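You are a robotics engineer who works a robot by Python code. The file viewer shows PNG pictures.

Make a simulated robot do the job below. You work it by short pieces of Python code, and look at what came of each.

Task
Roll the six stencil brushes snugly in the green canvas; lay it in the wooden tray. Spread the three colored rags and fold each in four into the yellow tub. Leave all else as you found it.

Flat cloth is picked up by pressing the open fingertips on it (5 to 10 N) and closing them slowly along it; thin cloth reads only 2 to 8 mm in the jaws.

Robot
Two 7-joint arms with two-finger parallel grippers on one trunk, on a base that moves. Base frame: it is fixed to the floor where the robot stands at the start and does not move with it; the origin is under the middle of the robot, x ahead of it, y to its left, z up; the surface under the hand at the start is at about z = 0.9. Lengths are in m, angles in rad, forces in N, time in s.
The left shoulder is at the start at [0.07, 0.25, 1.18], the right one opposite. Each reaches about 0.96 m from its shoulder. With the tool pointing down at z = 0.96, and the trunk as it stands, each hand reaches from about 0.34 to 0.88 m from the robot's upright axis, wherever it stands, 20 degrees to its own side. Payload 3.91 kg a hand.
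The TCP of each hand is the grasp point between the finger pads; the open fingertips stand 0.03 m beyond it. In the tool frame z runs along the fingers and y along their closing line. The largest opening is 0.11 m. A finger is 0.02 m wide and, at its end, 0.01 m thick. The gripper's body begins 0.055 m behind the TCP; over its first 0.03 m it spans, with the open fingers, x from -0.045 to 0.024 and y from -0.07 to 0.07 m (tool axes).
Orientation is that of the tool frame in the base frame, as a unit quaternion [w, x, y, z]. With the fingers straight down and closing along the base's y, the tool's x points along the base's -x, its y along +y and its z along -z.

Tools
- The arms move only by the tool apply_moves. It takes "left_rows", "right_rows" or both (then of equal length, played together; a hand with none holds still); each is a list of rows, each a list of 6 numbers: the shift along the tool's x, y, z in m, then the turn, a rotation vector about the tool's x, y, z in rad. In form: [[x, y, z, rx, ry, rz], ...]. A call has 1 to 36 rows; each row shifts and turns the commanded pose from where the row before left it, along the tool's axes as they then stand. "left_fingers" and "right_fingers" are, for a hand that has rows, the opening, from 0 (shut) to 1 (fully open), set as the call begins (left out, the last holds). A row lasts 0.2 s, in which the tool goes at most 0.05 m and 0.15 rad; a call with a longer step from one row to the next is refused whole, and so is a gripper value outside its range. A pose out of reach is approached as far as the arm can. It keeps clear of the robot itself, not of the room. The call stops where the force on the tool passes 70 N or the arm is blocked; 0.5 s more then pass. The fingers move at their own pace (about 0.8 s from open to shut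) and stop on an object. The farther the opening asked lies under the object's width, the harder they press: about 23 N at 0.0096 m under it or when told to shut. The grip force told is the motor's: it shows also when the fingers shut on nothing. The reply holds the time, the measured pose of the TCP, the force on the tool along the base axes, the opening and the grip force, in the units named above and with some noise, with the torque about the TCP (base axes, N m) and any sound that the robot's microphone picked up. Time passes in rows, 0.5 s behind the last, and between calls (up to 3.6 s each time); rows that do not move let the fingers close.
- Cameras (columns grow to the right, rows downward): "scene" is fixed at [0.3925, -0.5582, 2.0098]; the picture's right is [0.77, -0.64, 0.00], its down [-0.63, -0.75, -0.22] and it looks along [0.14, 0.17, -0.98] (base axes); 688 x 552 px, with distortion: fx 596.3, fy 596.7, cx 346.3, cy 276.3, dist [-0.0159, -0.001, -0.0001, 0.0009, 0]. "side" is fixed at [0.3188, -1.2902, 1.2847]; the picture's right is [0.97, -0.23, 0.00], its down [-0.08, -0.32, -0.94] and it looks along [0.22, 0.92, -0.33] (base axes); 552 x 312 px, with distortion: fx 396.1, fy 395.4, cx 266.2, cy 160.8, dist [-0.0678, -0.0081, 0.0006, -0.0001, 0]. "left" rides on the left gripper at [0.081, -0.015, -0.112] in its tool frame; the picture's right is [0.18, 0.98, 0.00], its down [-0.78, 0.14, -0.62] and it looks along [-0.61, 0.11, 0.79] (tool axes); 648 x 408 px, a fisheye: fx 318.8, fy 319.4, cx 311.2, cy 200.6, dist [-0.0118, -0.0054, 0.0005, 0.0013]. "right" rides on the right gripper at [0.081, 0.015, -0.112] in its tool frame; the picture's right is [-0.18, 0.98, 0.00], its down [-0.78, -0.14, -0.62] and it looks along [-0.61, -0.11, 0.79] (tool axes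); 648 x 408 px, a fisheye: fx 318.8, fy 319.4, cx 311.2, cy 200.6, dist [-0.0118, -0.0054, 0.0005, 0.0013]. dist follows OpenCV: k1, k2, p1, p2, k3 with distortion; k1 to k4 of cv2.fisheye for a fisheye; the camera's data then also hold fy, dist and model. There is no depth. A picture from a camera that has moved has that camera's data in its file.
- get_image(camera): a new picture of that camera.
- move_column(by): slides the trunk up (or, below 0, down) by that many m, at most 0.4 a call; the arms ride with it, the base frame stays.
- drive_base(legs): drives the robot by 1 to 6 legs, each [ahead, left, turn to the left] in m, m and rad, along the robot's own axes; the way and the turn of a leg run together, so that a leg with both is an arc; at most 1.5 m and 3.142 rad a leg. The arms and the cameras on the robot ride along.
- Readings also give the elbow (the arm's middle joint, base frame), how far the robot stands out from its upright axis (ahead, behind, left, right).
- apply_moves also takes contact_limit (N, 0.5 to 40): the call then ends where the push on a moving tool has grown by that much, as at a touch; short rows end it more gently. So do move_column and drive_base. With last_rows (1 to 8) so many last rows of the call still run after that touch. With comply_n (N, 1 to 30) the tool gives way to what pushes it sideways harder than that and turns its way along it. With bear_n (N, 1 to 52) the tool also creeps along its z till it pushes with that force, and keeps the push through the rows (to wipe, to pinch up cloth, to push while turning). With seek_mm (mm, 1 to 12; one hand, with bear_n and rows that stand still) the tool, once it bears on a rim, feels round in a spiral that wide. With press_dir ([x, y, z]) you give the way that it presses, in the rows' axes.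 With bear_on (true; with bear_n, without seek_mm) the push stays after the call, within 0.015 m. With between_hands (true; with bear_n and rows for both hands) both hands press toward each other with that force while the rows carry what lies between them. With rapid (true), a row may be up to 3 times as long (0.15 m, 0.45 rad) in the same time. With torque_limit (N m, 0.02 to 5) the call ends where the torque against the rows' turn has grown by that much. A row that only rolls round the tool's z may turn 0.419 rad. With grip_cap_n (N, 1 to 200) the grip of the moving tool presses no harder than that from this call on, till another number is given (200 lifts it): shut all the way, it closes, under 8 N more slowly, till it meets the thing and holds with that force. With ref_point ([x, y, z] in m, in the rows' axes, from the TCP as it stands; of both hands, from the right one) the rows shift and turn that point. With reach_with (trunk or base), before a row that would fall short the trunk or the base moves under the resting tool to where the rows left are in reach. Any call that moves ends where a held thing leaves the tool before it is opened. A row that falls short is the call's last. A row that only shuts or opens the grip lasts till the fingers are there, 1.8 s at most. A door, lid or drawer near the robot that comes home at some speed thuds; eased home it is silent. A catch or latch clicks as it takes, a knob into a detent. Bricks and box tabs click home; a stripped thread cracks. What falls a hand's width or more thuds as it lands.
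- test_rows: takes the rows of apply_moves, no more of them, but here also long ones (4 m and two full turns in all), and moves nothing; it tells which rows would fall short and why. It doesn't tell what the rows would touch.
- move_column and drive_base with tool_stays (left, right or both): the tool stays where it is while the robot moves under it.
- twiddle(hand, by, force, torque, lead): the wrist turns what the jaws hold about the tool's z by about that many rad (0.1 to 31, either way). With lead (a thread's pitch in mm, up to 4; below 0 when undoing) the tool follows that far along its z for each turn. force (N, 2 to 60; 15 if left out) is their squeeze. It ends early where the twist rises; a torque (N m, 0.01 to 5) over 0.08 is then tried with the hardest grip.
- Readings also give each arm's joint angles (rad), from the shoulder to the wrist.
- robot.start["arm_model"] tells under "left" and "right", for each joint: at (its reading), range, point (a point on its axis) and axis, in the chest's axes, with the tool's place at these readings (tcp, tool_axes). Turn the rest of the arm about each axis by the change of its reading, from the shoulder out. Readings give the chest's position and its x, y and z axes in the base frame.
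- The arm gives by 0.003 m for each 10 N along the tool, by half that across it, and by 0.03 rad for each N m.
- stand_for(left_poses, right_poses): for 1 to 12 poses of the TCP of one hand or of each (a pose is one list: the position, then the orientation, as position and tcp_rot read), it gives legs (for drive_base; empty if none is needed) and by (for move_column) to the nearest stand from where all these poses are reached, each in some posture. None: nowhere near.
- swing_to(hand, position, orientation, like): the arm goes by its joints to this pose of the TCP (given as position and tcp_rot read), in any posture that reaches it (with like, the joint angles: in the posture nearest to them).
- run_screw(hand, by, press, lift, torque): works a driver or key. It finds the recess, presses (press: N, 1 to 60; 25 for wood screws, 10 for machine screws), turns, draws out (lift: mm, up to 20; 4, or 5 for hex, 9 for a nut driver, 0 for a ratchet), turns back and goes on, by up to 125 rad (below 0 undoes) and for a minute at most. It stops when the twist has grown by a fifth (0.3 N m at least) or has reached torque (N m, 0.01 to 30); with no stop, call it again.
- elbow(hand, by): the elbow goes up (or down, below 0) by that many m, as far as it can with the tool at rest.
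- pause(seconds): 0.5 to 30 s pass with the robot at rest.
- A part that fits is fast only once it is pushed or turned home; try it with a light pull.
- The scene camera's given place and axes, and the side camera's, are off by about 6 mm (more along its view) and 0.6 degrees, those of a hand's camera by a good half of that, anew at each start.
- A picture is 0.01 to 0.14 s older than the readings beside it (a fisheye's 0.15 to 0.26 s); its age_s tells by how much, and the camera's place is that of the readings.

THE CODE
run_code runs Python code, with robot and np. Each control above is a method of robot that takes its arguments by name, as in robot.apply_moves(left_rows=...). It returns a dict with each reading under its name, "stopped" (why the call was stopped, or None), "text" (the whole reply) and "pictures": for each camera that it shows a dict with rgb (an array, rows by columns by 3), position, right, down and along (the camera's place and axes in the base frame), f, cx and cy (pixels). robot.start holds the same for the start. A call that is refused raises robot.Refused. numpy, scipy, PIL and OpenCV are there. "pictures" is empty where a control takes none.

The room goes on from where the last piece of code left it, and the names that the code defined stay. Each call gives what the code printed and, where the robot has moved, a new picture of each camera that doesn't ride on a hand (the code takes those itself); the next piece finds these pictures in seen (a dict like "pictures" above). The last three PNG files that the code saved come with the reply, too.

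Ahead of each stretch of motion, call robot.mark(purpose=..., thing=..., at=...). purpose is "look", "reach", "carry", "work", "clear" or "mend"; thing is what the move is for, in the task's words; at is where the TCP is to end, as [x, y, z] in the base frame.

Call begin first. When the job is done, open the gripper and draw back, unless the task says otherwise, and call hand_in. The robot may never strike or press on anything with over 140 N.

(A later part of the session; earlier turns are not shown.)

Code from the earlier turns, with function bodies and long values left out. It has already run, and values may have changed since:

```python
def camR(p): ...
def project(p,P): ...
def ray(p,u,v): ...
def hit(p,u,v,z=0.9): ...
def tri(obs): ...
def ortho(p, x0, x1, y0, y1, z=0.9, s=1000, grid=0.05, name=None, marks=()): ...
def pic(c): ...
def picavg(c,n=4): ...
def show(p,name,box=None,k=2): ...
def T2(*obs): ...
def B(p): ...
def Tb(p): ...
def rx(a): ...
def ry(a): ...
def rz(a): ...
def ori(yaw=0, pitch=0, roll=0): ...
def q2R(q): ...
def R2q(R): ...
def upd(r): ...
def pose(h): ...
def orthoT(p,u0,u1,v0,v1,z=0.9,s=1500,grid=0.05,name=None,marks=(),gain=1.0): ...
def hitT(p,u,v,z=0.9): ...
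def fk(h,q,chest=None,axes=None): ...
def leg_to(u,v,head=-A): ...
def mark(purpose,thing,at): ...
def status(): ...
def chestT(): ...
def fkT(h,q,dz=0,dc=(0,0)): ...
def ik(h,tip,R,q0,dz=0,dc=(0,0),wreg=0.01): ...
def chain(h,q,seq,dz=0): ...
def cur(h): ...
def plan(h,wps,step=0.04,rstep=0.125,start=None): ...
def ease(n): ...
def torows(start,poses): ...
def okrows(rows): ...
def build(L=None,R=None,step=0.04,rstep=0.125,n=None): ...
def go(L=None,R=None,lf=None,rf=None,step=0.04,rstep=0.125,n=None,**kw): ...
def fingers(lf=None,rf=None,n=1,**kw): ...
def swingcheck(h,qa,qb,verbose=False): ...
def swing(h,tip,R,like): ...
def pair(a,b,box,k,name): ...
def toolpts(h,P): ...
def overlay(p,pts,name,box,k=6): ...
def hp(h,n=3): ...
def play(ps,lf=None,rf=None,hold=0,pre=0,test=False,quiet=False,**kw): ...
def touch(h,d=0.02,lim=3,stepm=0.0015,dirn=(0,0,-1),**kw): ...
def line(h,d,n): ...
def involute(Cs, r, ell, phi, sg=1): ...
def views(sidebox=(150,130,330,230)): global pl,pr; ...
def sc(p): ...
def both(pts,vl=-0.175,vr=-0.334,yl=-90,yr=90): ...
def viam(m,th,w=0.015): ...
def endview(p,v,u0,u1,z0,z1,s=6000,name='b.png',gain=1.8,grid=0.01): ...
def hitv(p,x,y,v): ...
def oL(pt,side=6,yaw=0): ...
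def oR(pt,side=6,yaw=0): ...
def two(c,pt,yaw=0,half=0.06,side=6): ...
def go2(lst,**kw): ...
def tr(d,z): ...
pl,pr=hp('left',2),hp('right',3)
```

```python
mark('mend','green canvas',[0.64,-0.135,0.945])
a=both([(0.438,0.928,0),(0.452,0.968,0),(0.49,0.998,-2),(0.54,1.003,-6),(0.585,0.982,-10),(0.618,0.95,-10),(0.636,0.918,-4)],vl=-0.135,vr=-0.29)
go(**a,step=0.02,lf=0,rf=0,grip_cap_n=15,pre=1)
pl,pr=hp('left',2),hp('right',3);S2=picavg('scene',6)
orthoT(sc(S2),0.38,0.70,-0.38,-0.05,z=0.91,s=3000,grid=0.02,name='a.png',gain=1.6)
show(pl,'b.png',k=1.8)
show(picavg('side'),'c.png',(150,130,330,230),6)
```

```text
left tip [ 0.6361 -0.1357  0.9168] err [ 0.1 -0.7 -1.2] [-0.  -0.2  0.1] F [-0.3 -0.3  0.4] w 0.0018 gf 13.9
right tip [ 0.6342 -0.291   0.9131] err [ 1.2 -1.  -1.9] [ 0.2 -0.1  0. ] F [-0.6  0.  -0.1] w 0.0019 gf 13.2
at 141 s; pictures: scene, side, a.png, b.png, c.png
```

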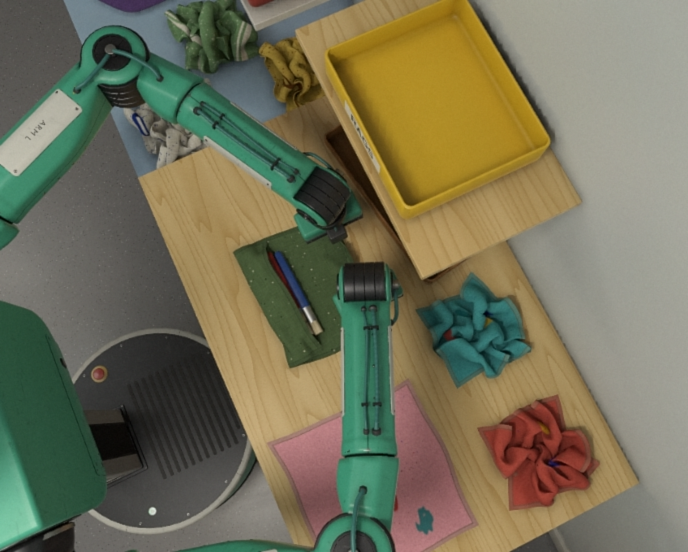

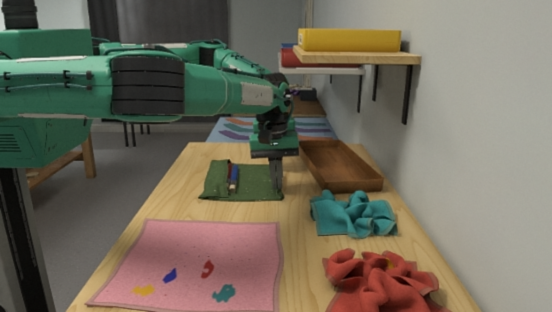

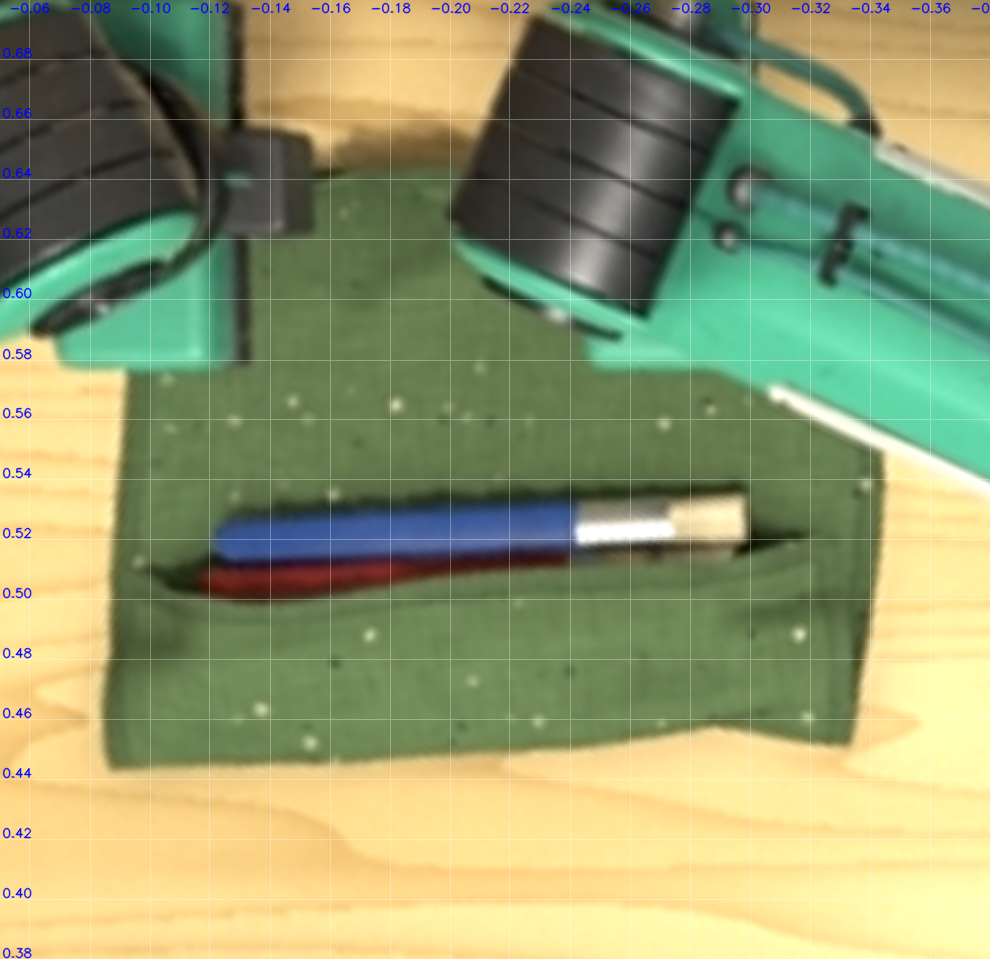

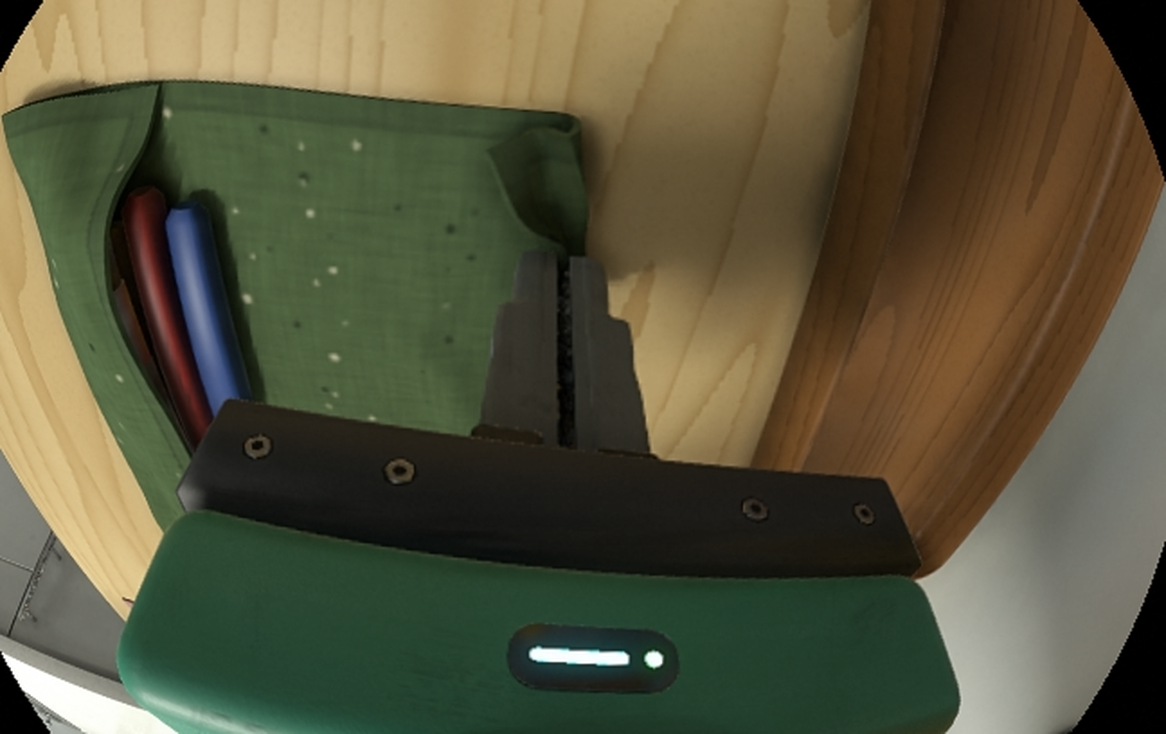

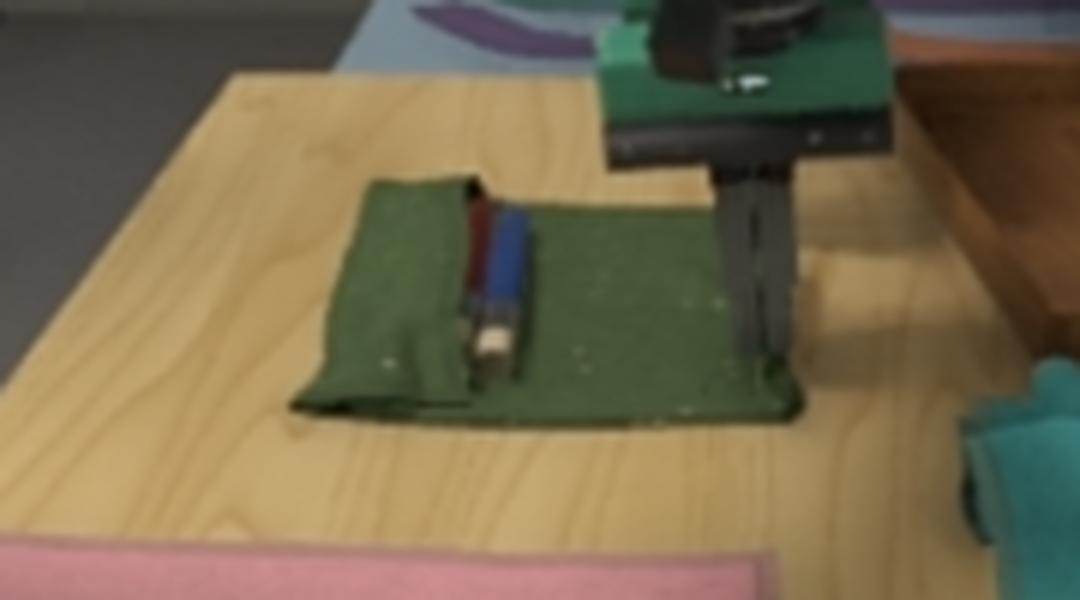

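```python
go(**both([(0.652,0.911,8)],vl=-0.135,vr=-0.29),step=0.008)
mark('mend','stencil brushes',[0.49,-0.15,0.96])
ws=[two([0.58,-0.21,0.955],-5),two([0.50,-0.21,0.955],0),two([0.491,-0.21,0.935],0)]
a=both([(0.654,0.93,0)],vl=-0.135,vr=-0.29)
go(**a,step=0.01,lf=0.03,rf=0.03,pre=1)
go(L=[w[0] for w in ws],R=[w[1] for w in ws],lf=0.102,rf=0.102,step=0.03)
pl,pr=hp('left',2),hp('right',3)
orthoT(pl,0.42,0.70,-0.26,-0.06,z=0.911,s=3500,grid=0.01,name='a.png',gain=1.8)
orthoT(pr,0.42,0.70,-0.36,-0.16,z=0.908,s=3500,grid=0.01,name='b.png',gain=1.6)
show(picavg('side'),'c.png',(150,130,330,230),6)
```

```text
left tip [ 0.6525 -0.1349  0.9106] err [ 0.5  0.1 -0.4] [-0.3  0.4 -0.2] F [ 0.2 -0.5  0.6] w 0.0018 gf 13.6
right tip [ 0.6493 -0.2893  0.9077] err [ 0.3  0.7 -0.3] [-0.2 -0.2  0. ] F [-0.3  0.   0.7] w 0.0019 gf 13.8
left tip [ 0.6537 -0.1343  0.9296] err [-0.3  0.7 -0.4] [ 0.  -0.2 -0. ] F [-0.2 -0.1  0.1] w 0.0298 gf 0.0
right tip [ 0.6512 -0.2904  0.9265] err [ 0.2 -0.4 -0.5] [ 0.   0.3 -0. ] F [-0.3 -0.1 -0.1] w 0.0299 gf 0.1
left tip [ 0.4911 -0.1506  0.9352] err [ 0.1 -0.6  0.2] [ 0.2  0.2 -0.1] F [-0.2 -0.1  0.1] w 0.1021 gf 0.0
right tip [ 0.4877 -0.2703  0.9324] err [-0.3 -0.3  0.4] [ 0.1 -0.4 -0.2] F [-0.4  0.6  0.4] w 0.1024 gf 0.0
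at 146 s; pictures: scene, side, a.png, b.png, c.png
```

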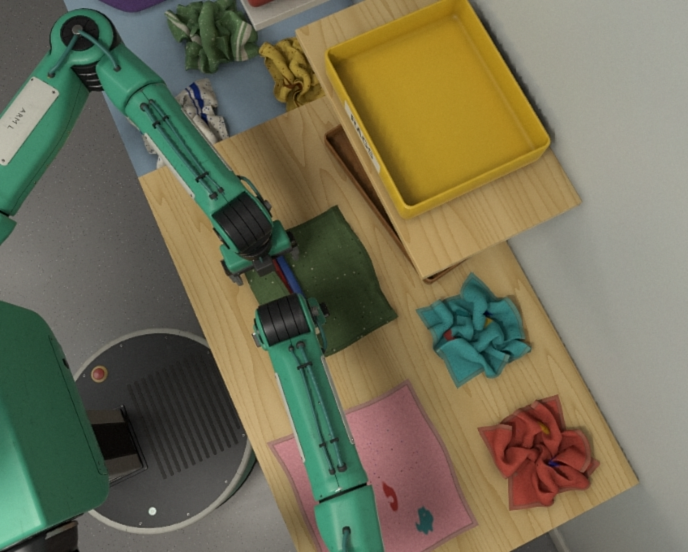

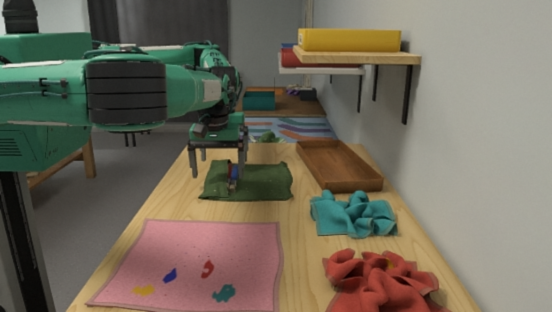

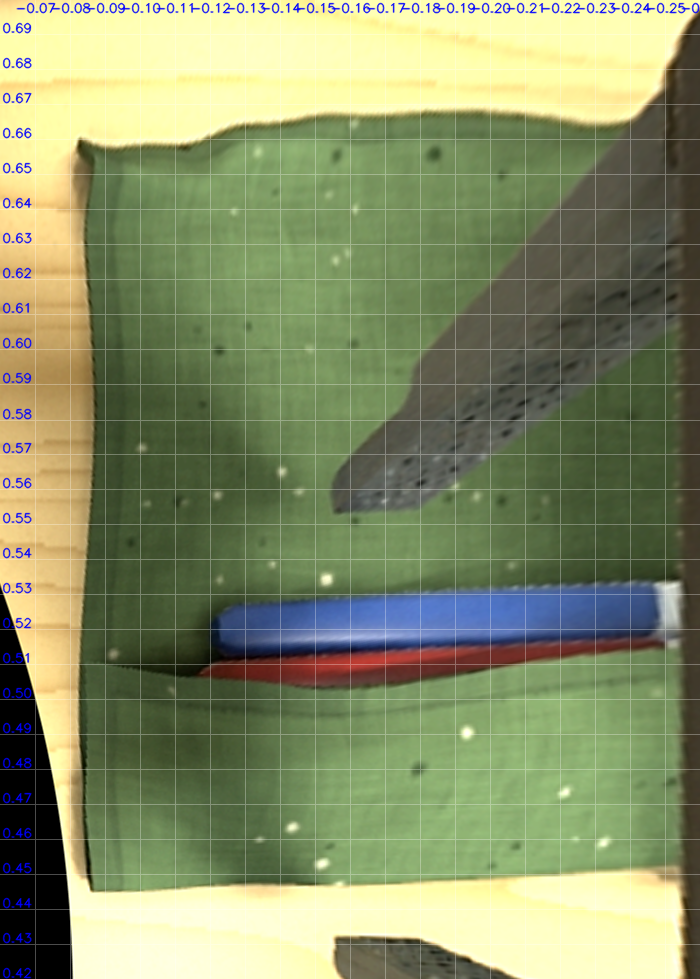

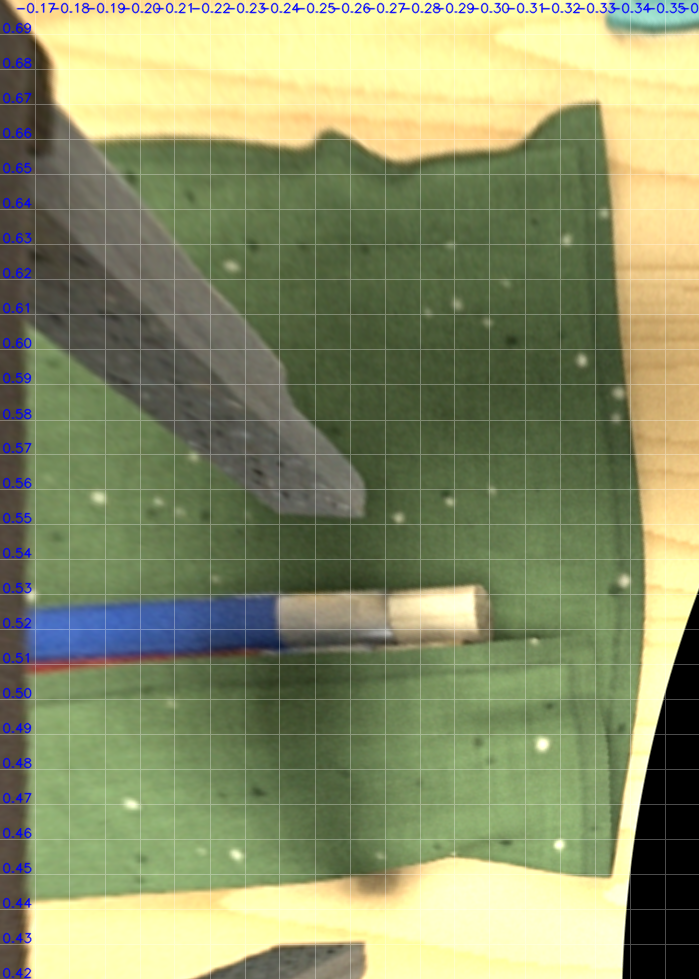

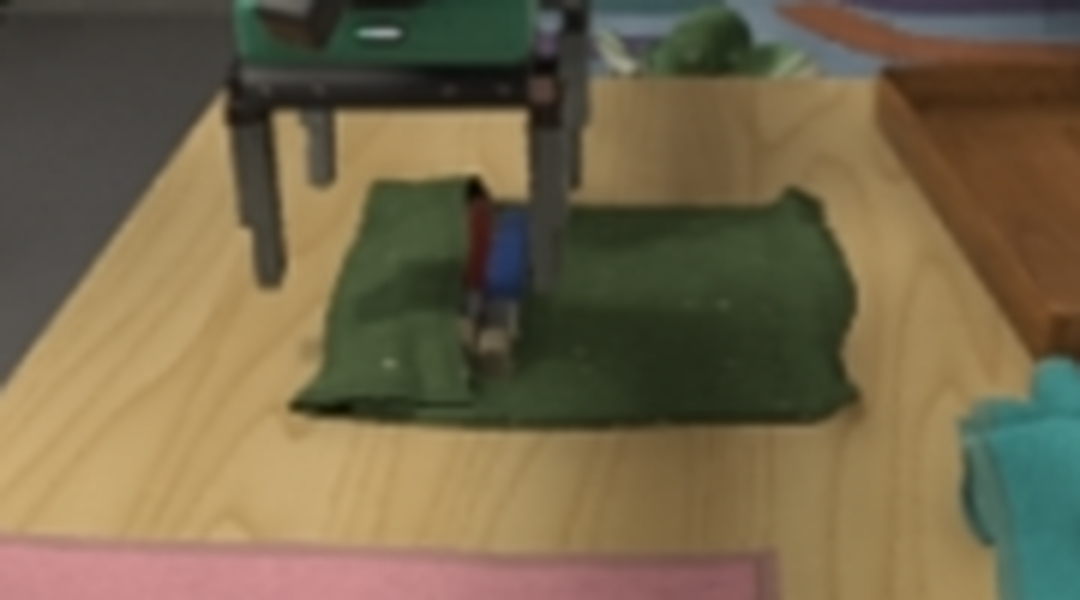

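```python
mark('mend','stencil brushes',[0.475,-0.15,0.937])
go2([([0.491,-0.21,0.9078],0,2)],step=0.012)
go2([([0.476,-0.21,0.9078],0,1)],n=7,lf=0.04,rf=0.04,grip_cap_n=14,hold=2)
views()
```

```text
left tip [ 0.4887 -0.1504  0.9069] err [-0.2 -0.3 -0.9] [-0.1 -0.1  0.3] F [-0.2  0.1  0. ] w 0.1021 gf 0.0
right tip [ 0.4897 -0.2697  0.9047] err [-0.4  0.2 -0.1] [-0.1  0.2  0.2] F [-0.4  0.5  0.5] w 0.1024 gf 0.0
left tip [ 0.4751 -0.1496  0.9083] err [0.2 0.4 0.5] [ 0.1 -0.1  0.1] F [1.4 1.1 1.1] w 0.0696 gf 13.0
right tip [ 0.4744 -0.2701  0.9046] err [ 0.4 -0.1 -0.2] [-0.1  0.   0.2] F [-1.3 -1.1 -0.2] w 0.0718 gf 13.2
at 150 s; pictures: scene, side, a.png, b.png, c.png
```

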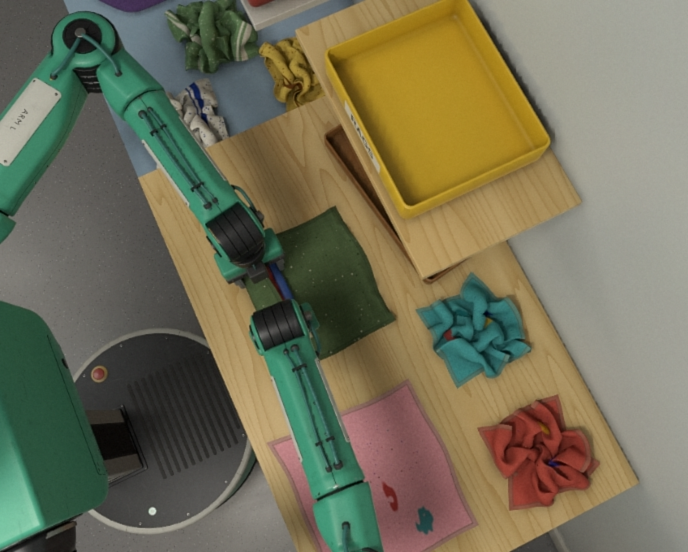

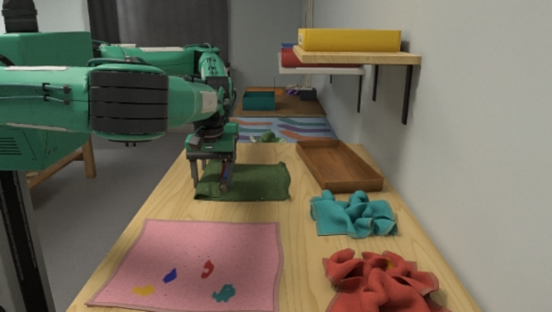

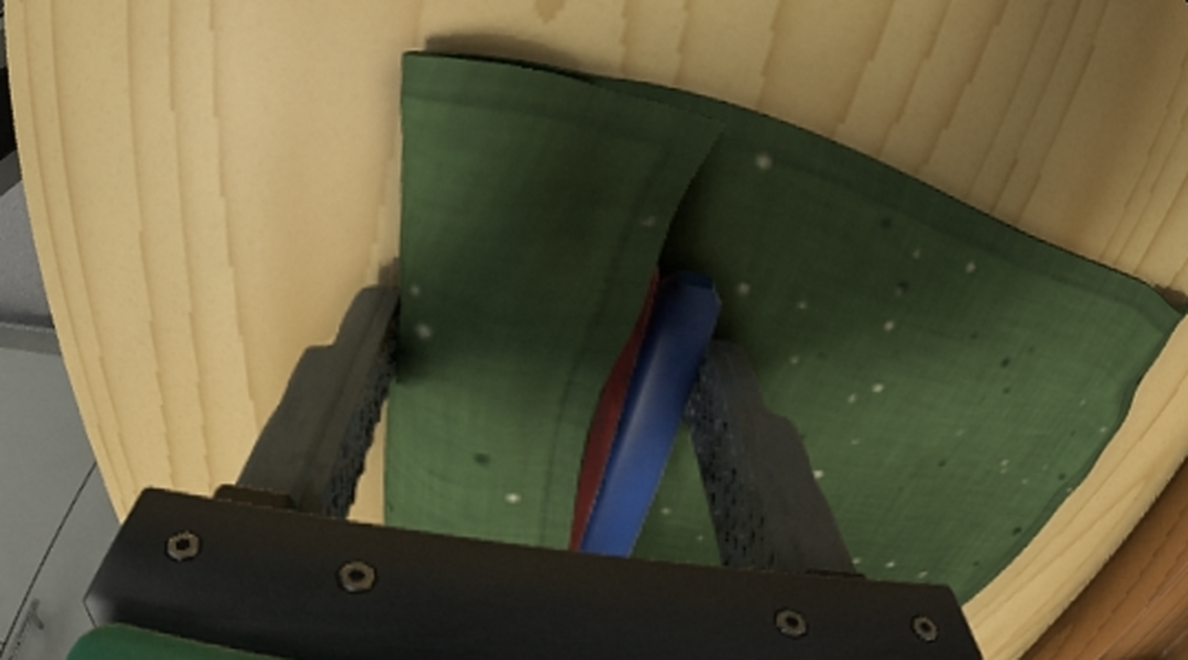

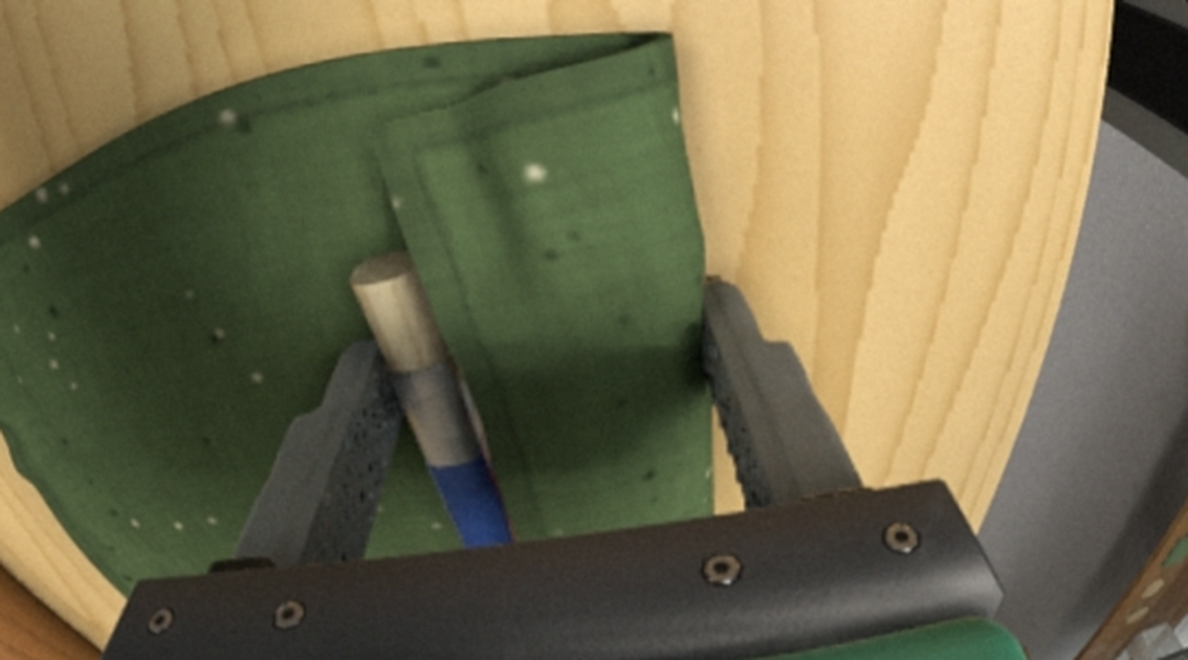

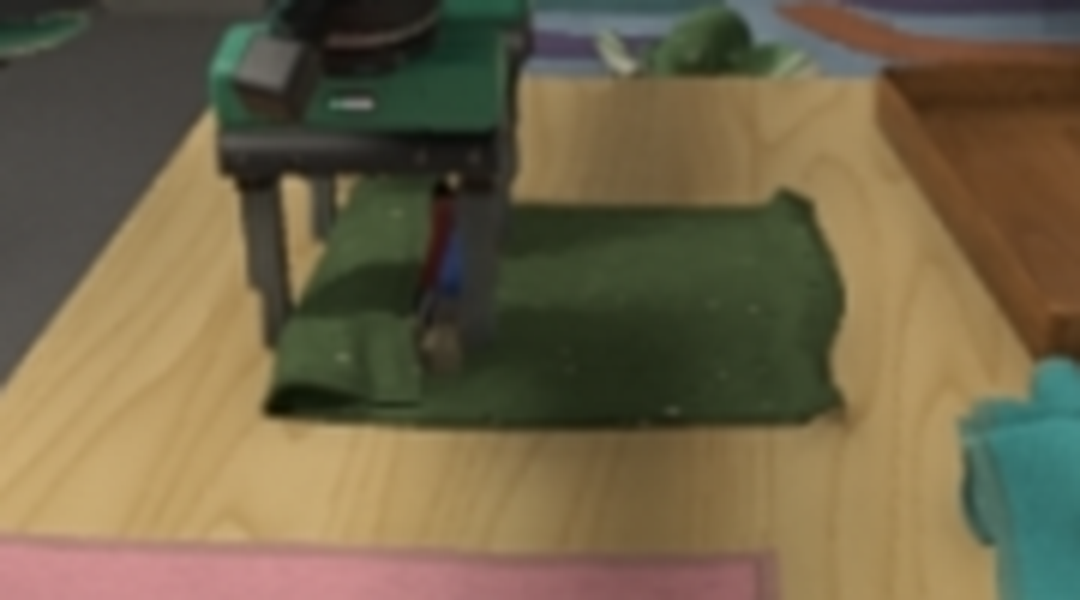

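```python
mark('mend','stencil brushes',[0.495,-0.15,0.953])
go2([([0.480,-0.21,0.917],11,1),([0.487,-0.21,0.925],22,1)],n=8,lf=0.046,rf=0.046,grip_cap_n=200,hold=1)
views()
```

```text
left tip [ 0.4863 -0.1499  0.9248] err [ 0.4  0.1 -0.2] [-0.  -0.  -0.3] F [ 1.4 -0.8 -1.2] w 0.0688 gf 23.2
right tip [ 0.4843 -0.2701  0.9218] err [-0.8 -0.1 -0.2] [ 0.2  0.2 -0. ] F [-1.9  1.1  0.5] w 0.0709 gf 22.9
at 153 s; pictures: scene, side, a.png, b.png, c.png
```

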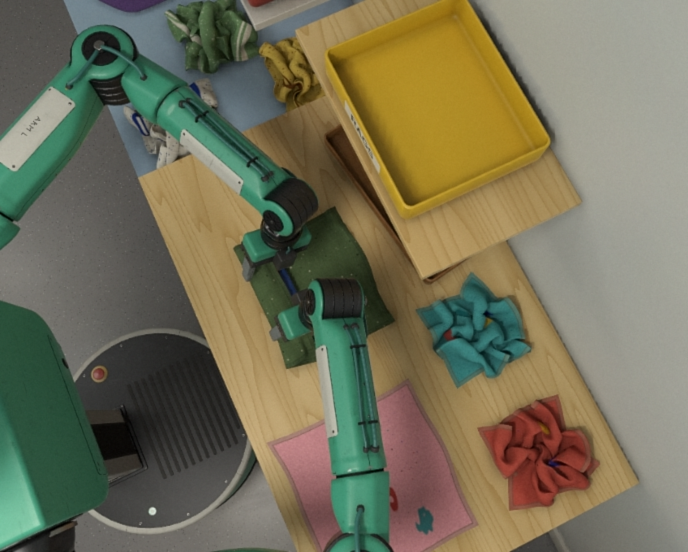

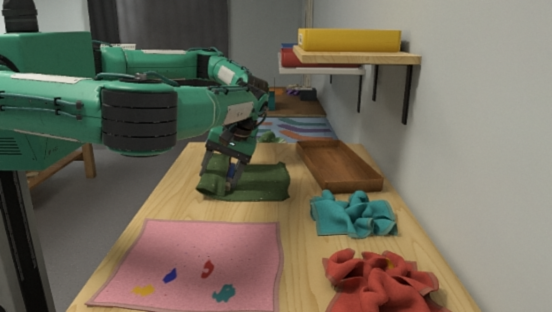

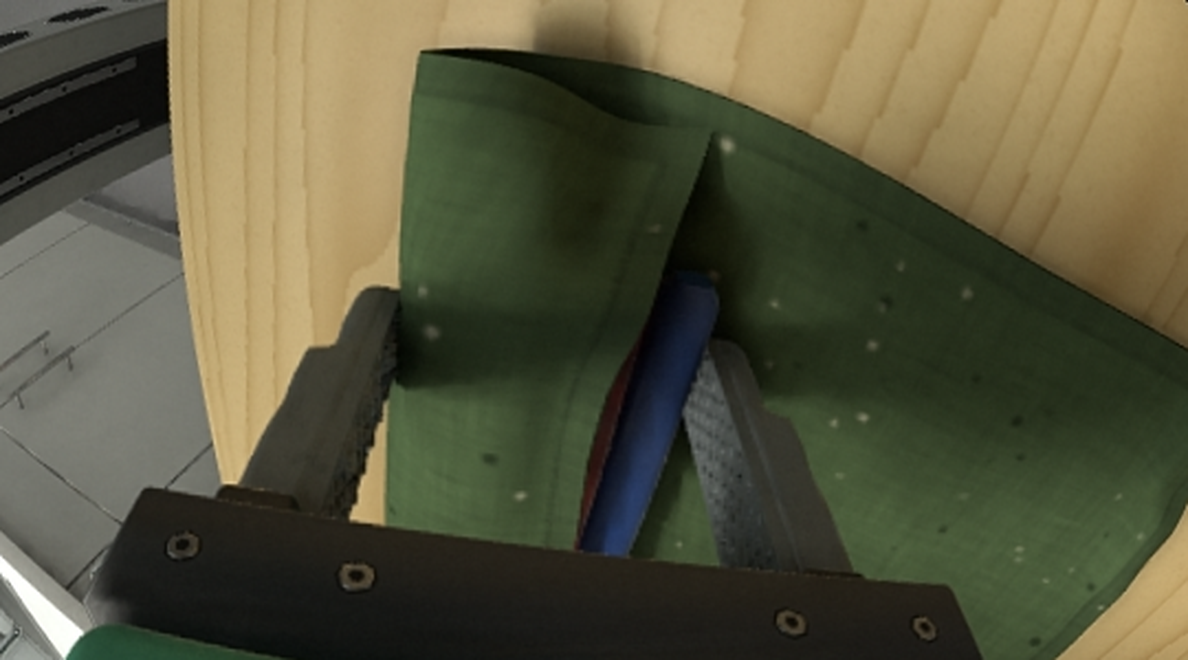

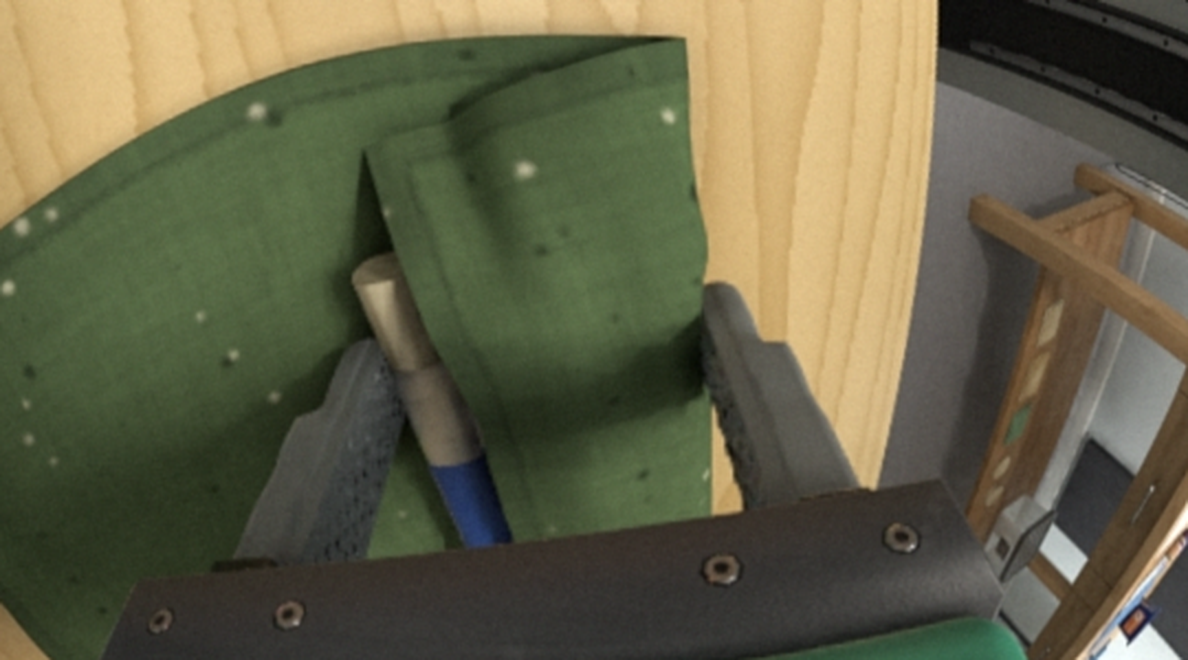

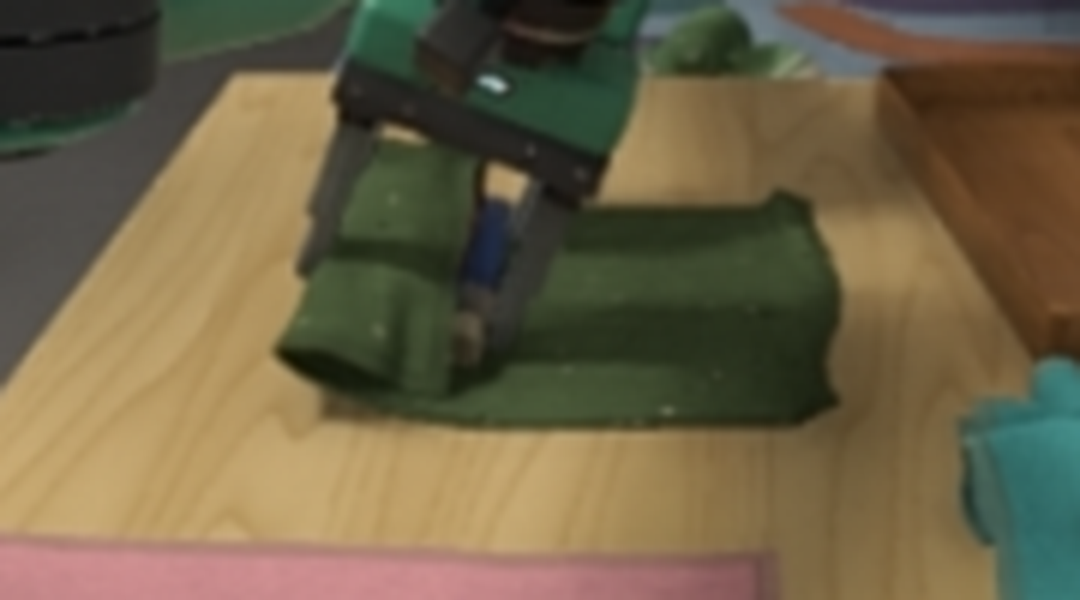

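```python
go2([([0.486,-0.21,0.917],11,1),([0.486,-0.21,0.9085],0,0)],n=5)
mark('mend','inner edge of the canvas',[0.505,-0.10,0.955])
go2([([0.486,-0.21,0.925],0,0),([0.49,-0.21,0.95],0,0)],lf=0.088,rf=0.088,pre=1,step=0.016)
go(L=[([0.50,-0.105,0.945],ori(-90))],R=[([0.50,-0.315,0.942],ori(90))],lf=0.034,rf=0.034,step=0.025)
pl,pr=hp('left',2),hp('right',3);S2=picavg('scene',6)
orthoT(pl,0.43,0.58,-0.2,-0.06,z=0.912,s=5000,grid=0.01,name='a.png',gain=1.8)
orthoT(pr,0.43,0.58,-0.36,-0.22,z=0.909,s=5000,grid=0.01,name='b.png',gain=1.6)
show(picavg('side'),'c.png',(170,140,310,220),8)
```

```text
left tip [ 0.4864 -0.1501  0.9094] err [ 0.4 -0.1  0.9] [-0.  -0.1  0.3] F [2.8 2.5 2.5] w 0.0686 gf 22.8
right tip [ 0.4831 -0.2699  0.9069] err [0.1 0.1 1.4] [-0.1  0.1  0.3] F [-2.4 -1.6  1.4] w 0.0709 gf 22.7
left tip [ 0.4893 -0.1499  0.9497] err [-0.7  0.1 -0.3] [ 0.1  0.1 -0.2] F [-0.1 -0.  -0.1] w 0.0877 gf 0.2
right tip [ 0.4877 -0.2698  0.9466] err [ 0.7  0.2 -0.4] [-0.2 -0.3 -0.2] F [-0.4  0.3  0.1] w 0.0878 gf 0.0
left tip [ 0.4998 -0.105   0.9449] err [-0.2  0.  -0.1] [-0.2  0.3  0.2] F [-0.2 -0.1  0.2] w 0.0339 gf 0.0
right tip [ 0.5003 -0.3153  0.9422] err [ 0.3 -0.3  0.2] [ 0.   0.3 -0.3] F [-0.6  0.2  0.1] w 0.0336 gf 0.0
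at 160 s; pictures: scene, side, a.png, b.png, c.png
```

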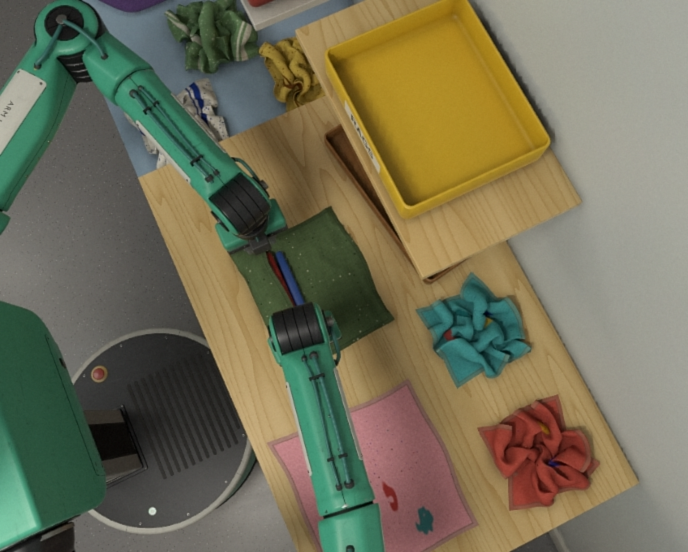

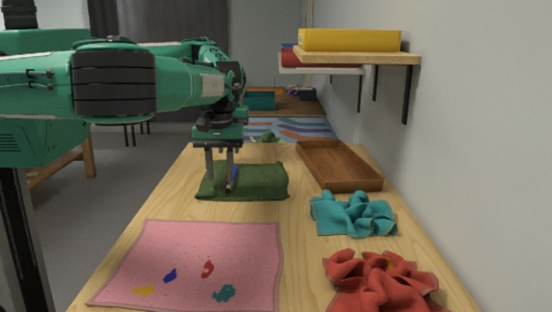

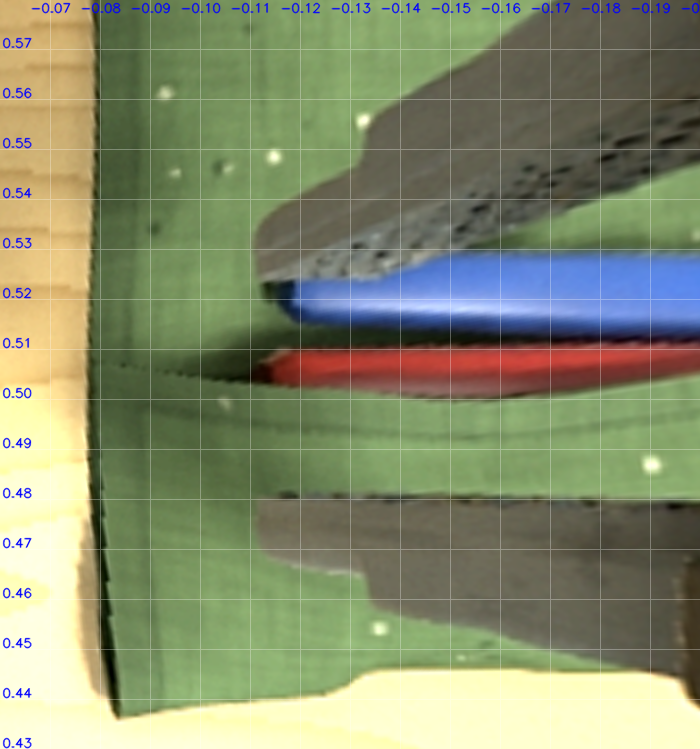

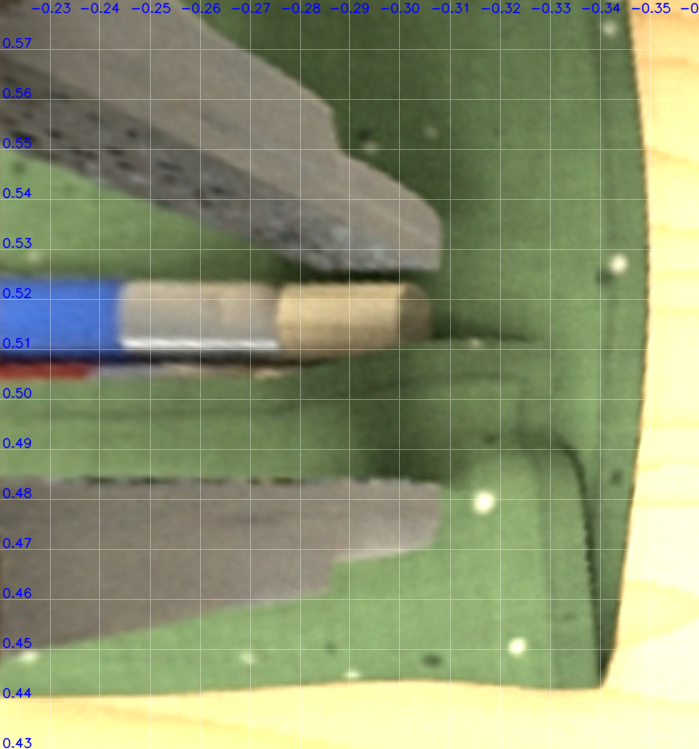

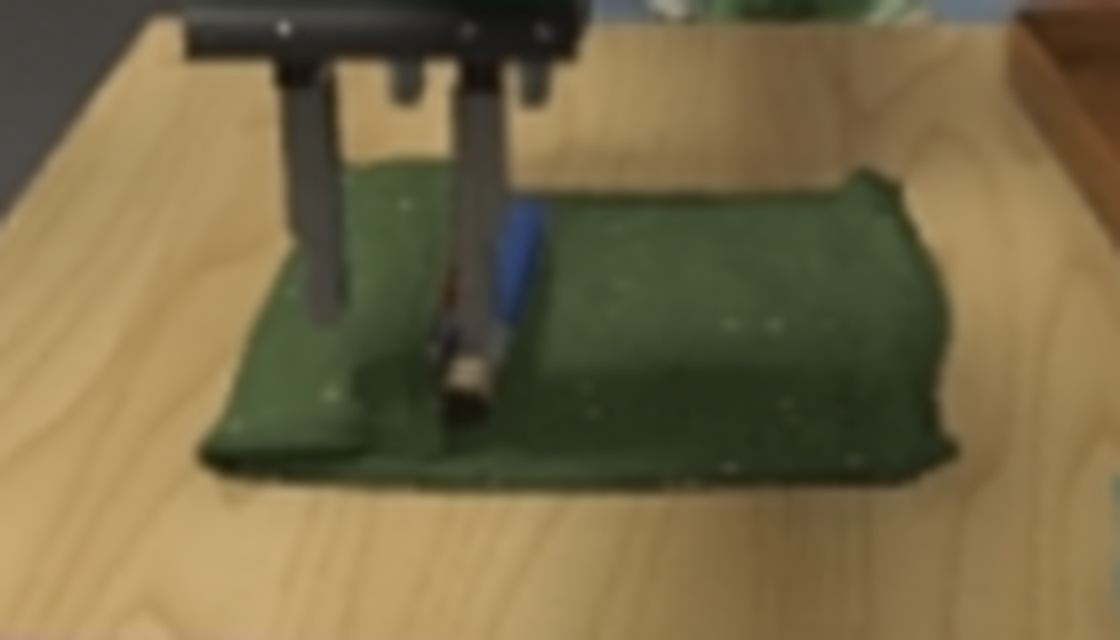

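```python
go(L=[([0.495,-0.096,0.925],ori(-90,3)),([0.495,-0.096,0.908],ori(-90,3))],R=[([0.501,-0.32,0.922],ori(90,3)),([0.501,-0.32,0.9055],ori(90,3))],step=0.008,lf=0.028,rf=0.028)
r=play({'left':[cur('left')]*3,'right':[cur('right')]*3},bear_n=4)
r=play({'left':line('left',[0.0135,0,0],8),'right':line('right',[0.0135,0,0],8)},lf=0,rf=0,bear_n=4,grip_cap_n=7.5,hold=1)
views((170,140,310,220))
```

```text
left tip [ 0.495  -0.0967  0.907 ] err [-0.  -0.7 -1. ] [ 0.1 -0.4 -0.2] F [ 0.1 -0.4  0.5] w 0.028 gf 0.0
right tip [ 0.501  -0.3199  0.9052] err [ 0.   0.1 -0.3] [-0.  -0.4 -0.2] F [-0.2  0.1  0.2] w 0.0275 gf 0.0
left tip [ 0.4958 -0.0964  0.9055] err [ 0.8  0.3 -1.5] [ 0.  -0.3 -0. ] F [0.2 0.3 3.6] w 0.0278 gf 0.0
right tip [ 0.5002 -0.3199  0.9021] err [-0.8 -0.  -3.1] [0. 0. 0.] F [0.3 0.6 2.4] w 0.0277 gf 0.2
left tip [ 0.5089 -0.0971  0.9051] err [-0.4 -0.7 -0.4] [0.  0.6 0. ] F [-1.5 -0.6  4.5] w 0.0029 gf 7.2
right tip [ 0.5137 -0.3199  0.902 ] err [-0.  -0.  -0.1] [0.1 0.2 0.3] F [-1.1  0.8  4.9] w 0.0045 gf 8.9
at 165 s; pictures: scene, side, a.png, b.png, c.png
```

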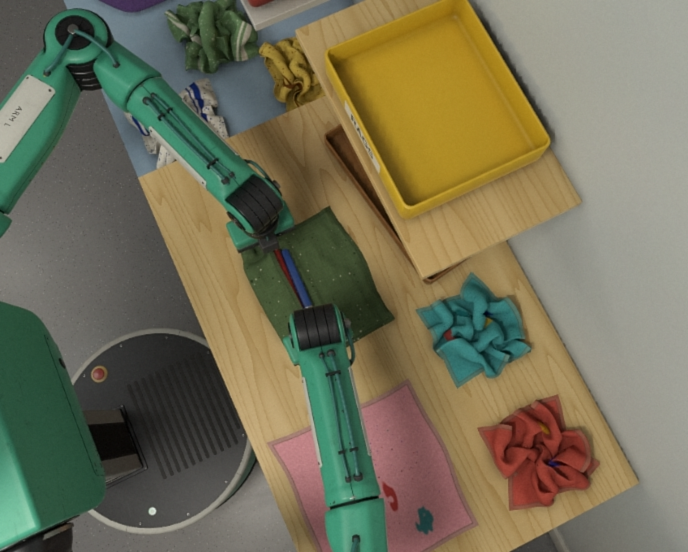

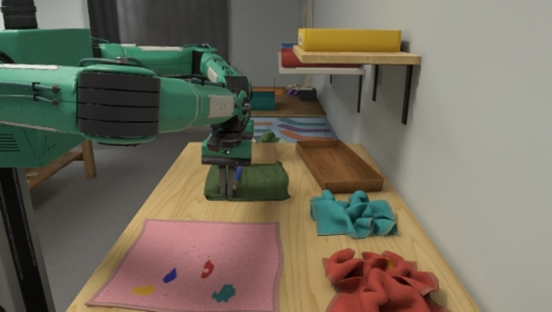

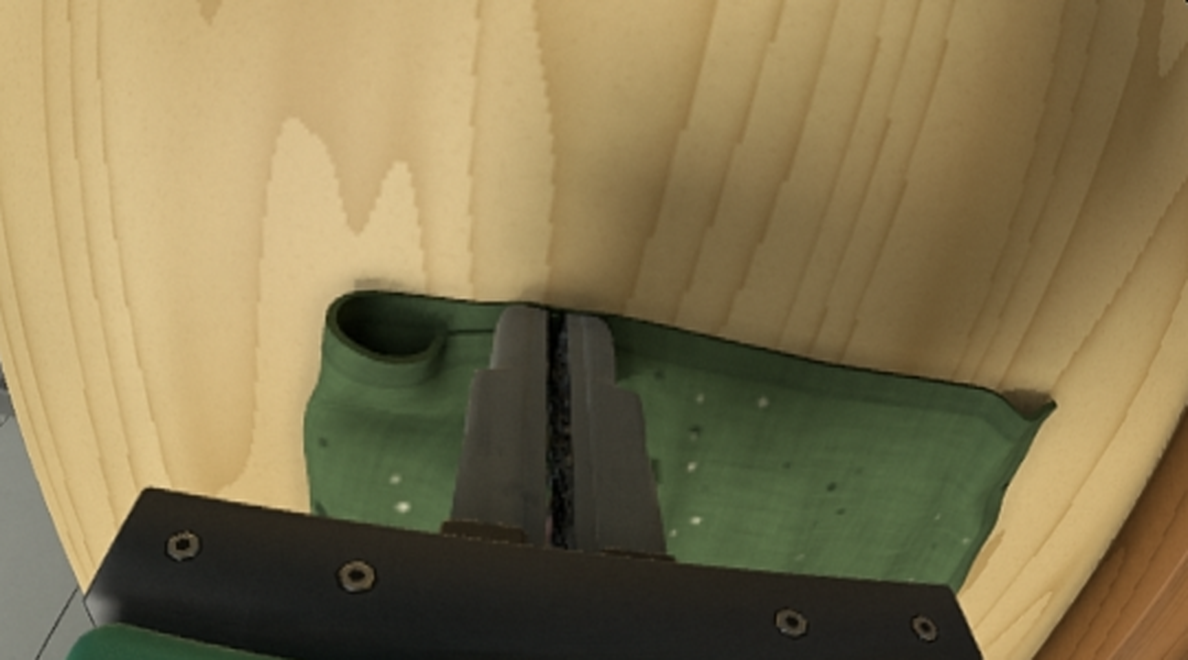

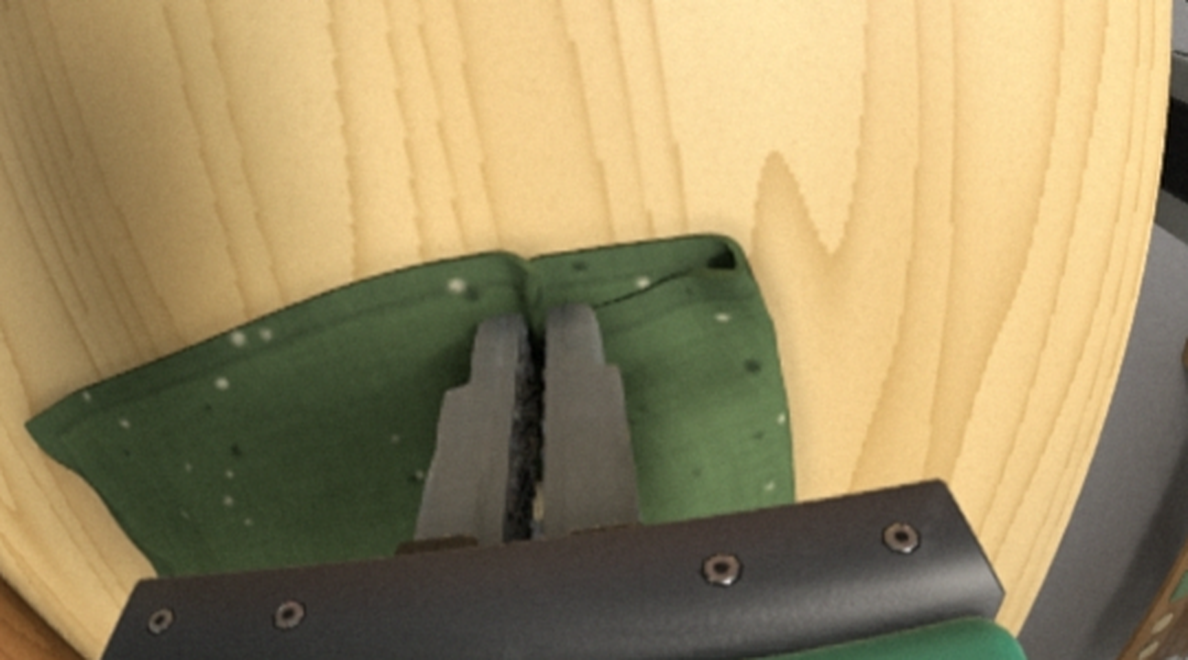

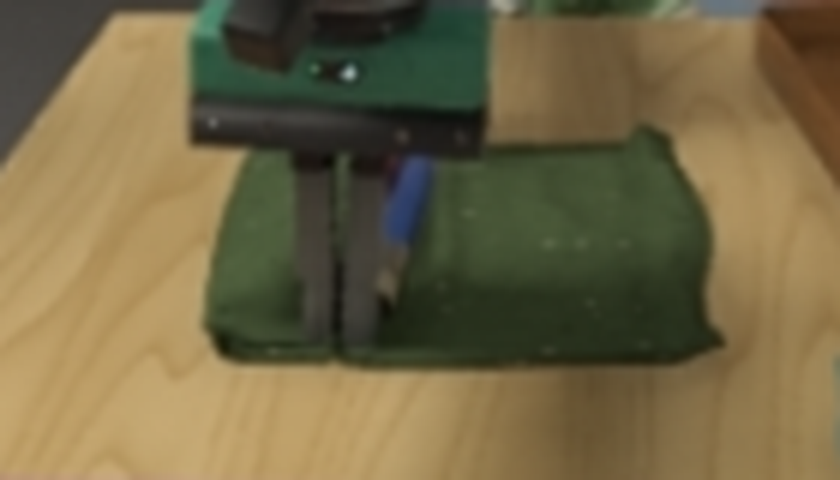

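```python
mark('mend','inner edge of the canvas',[0.505,-0.097,0.95])
go(L=[([0.506,-0.097,0.919],ori(-90,3))],R=[([0.510,-0.32,0.916],ori(90,3))],step=0.005)
views((170,140,310,220))
```

```text
left tip [ 0.5061 -0.0964  0.9171] err [ 0.1  0.6 -1.9] [ 0.2 -0.1 -0.2] F [-0.  -0.2  0.2] w 0.0027 gf 7.0
right tip [ 0.5104 -0.32    0.9143] err [ 0.4 -0.  -1.7] [ 0.1 -0.3  0.1] F [-0.5  0.5 -0.1] w 0.0045 gf 8.7
at 166 s; pictures: scene, side, a.png, b.png, c.png
```

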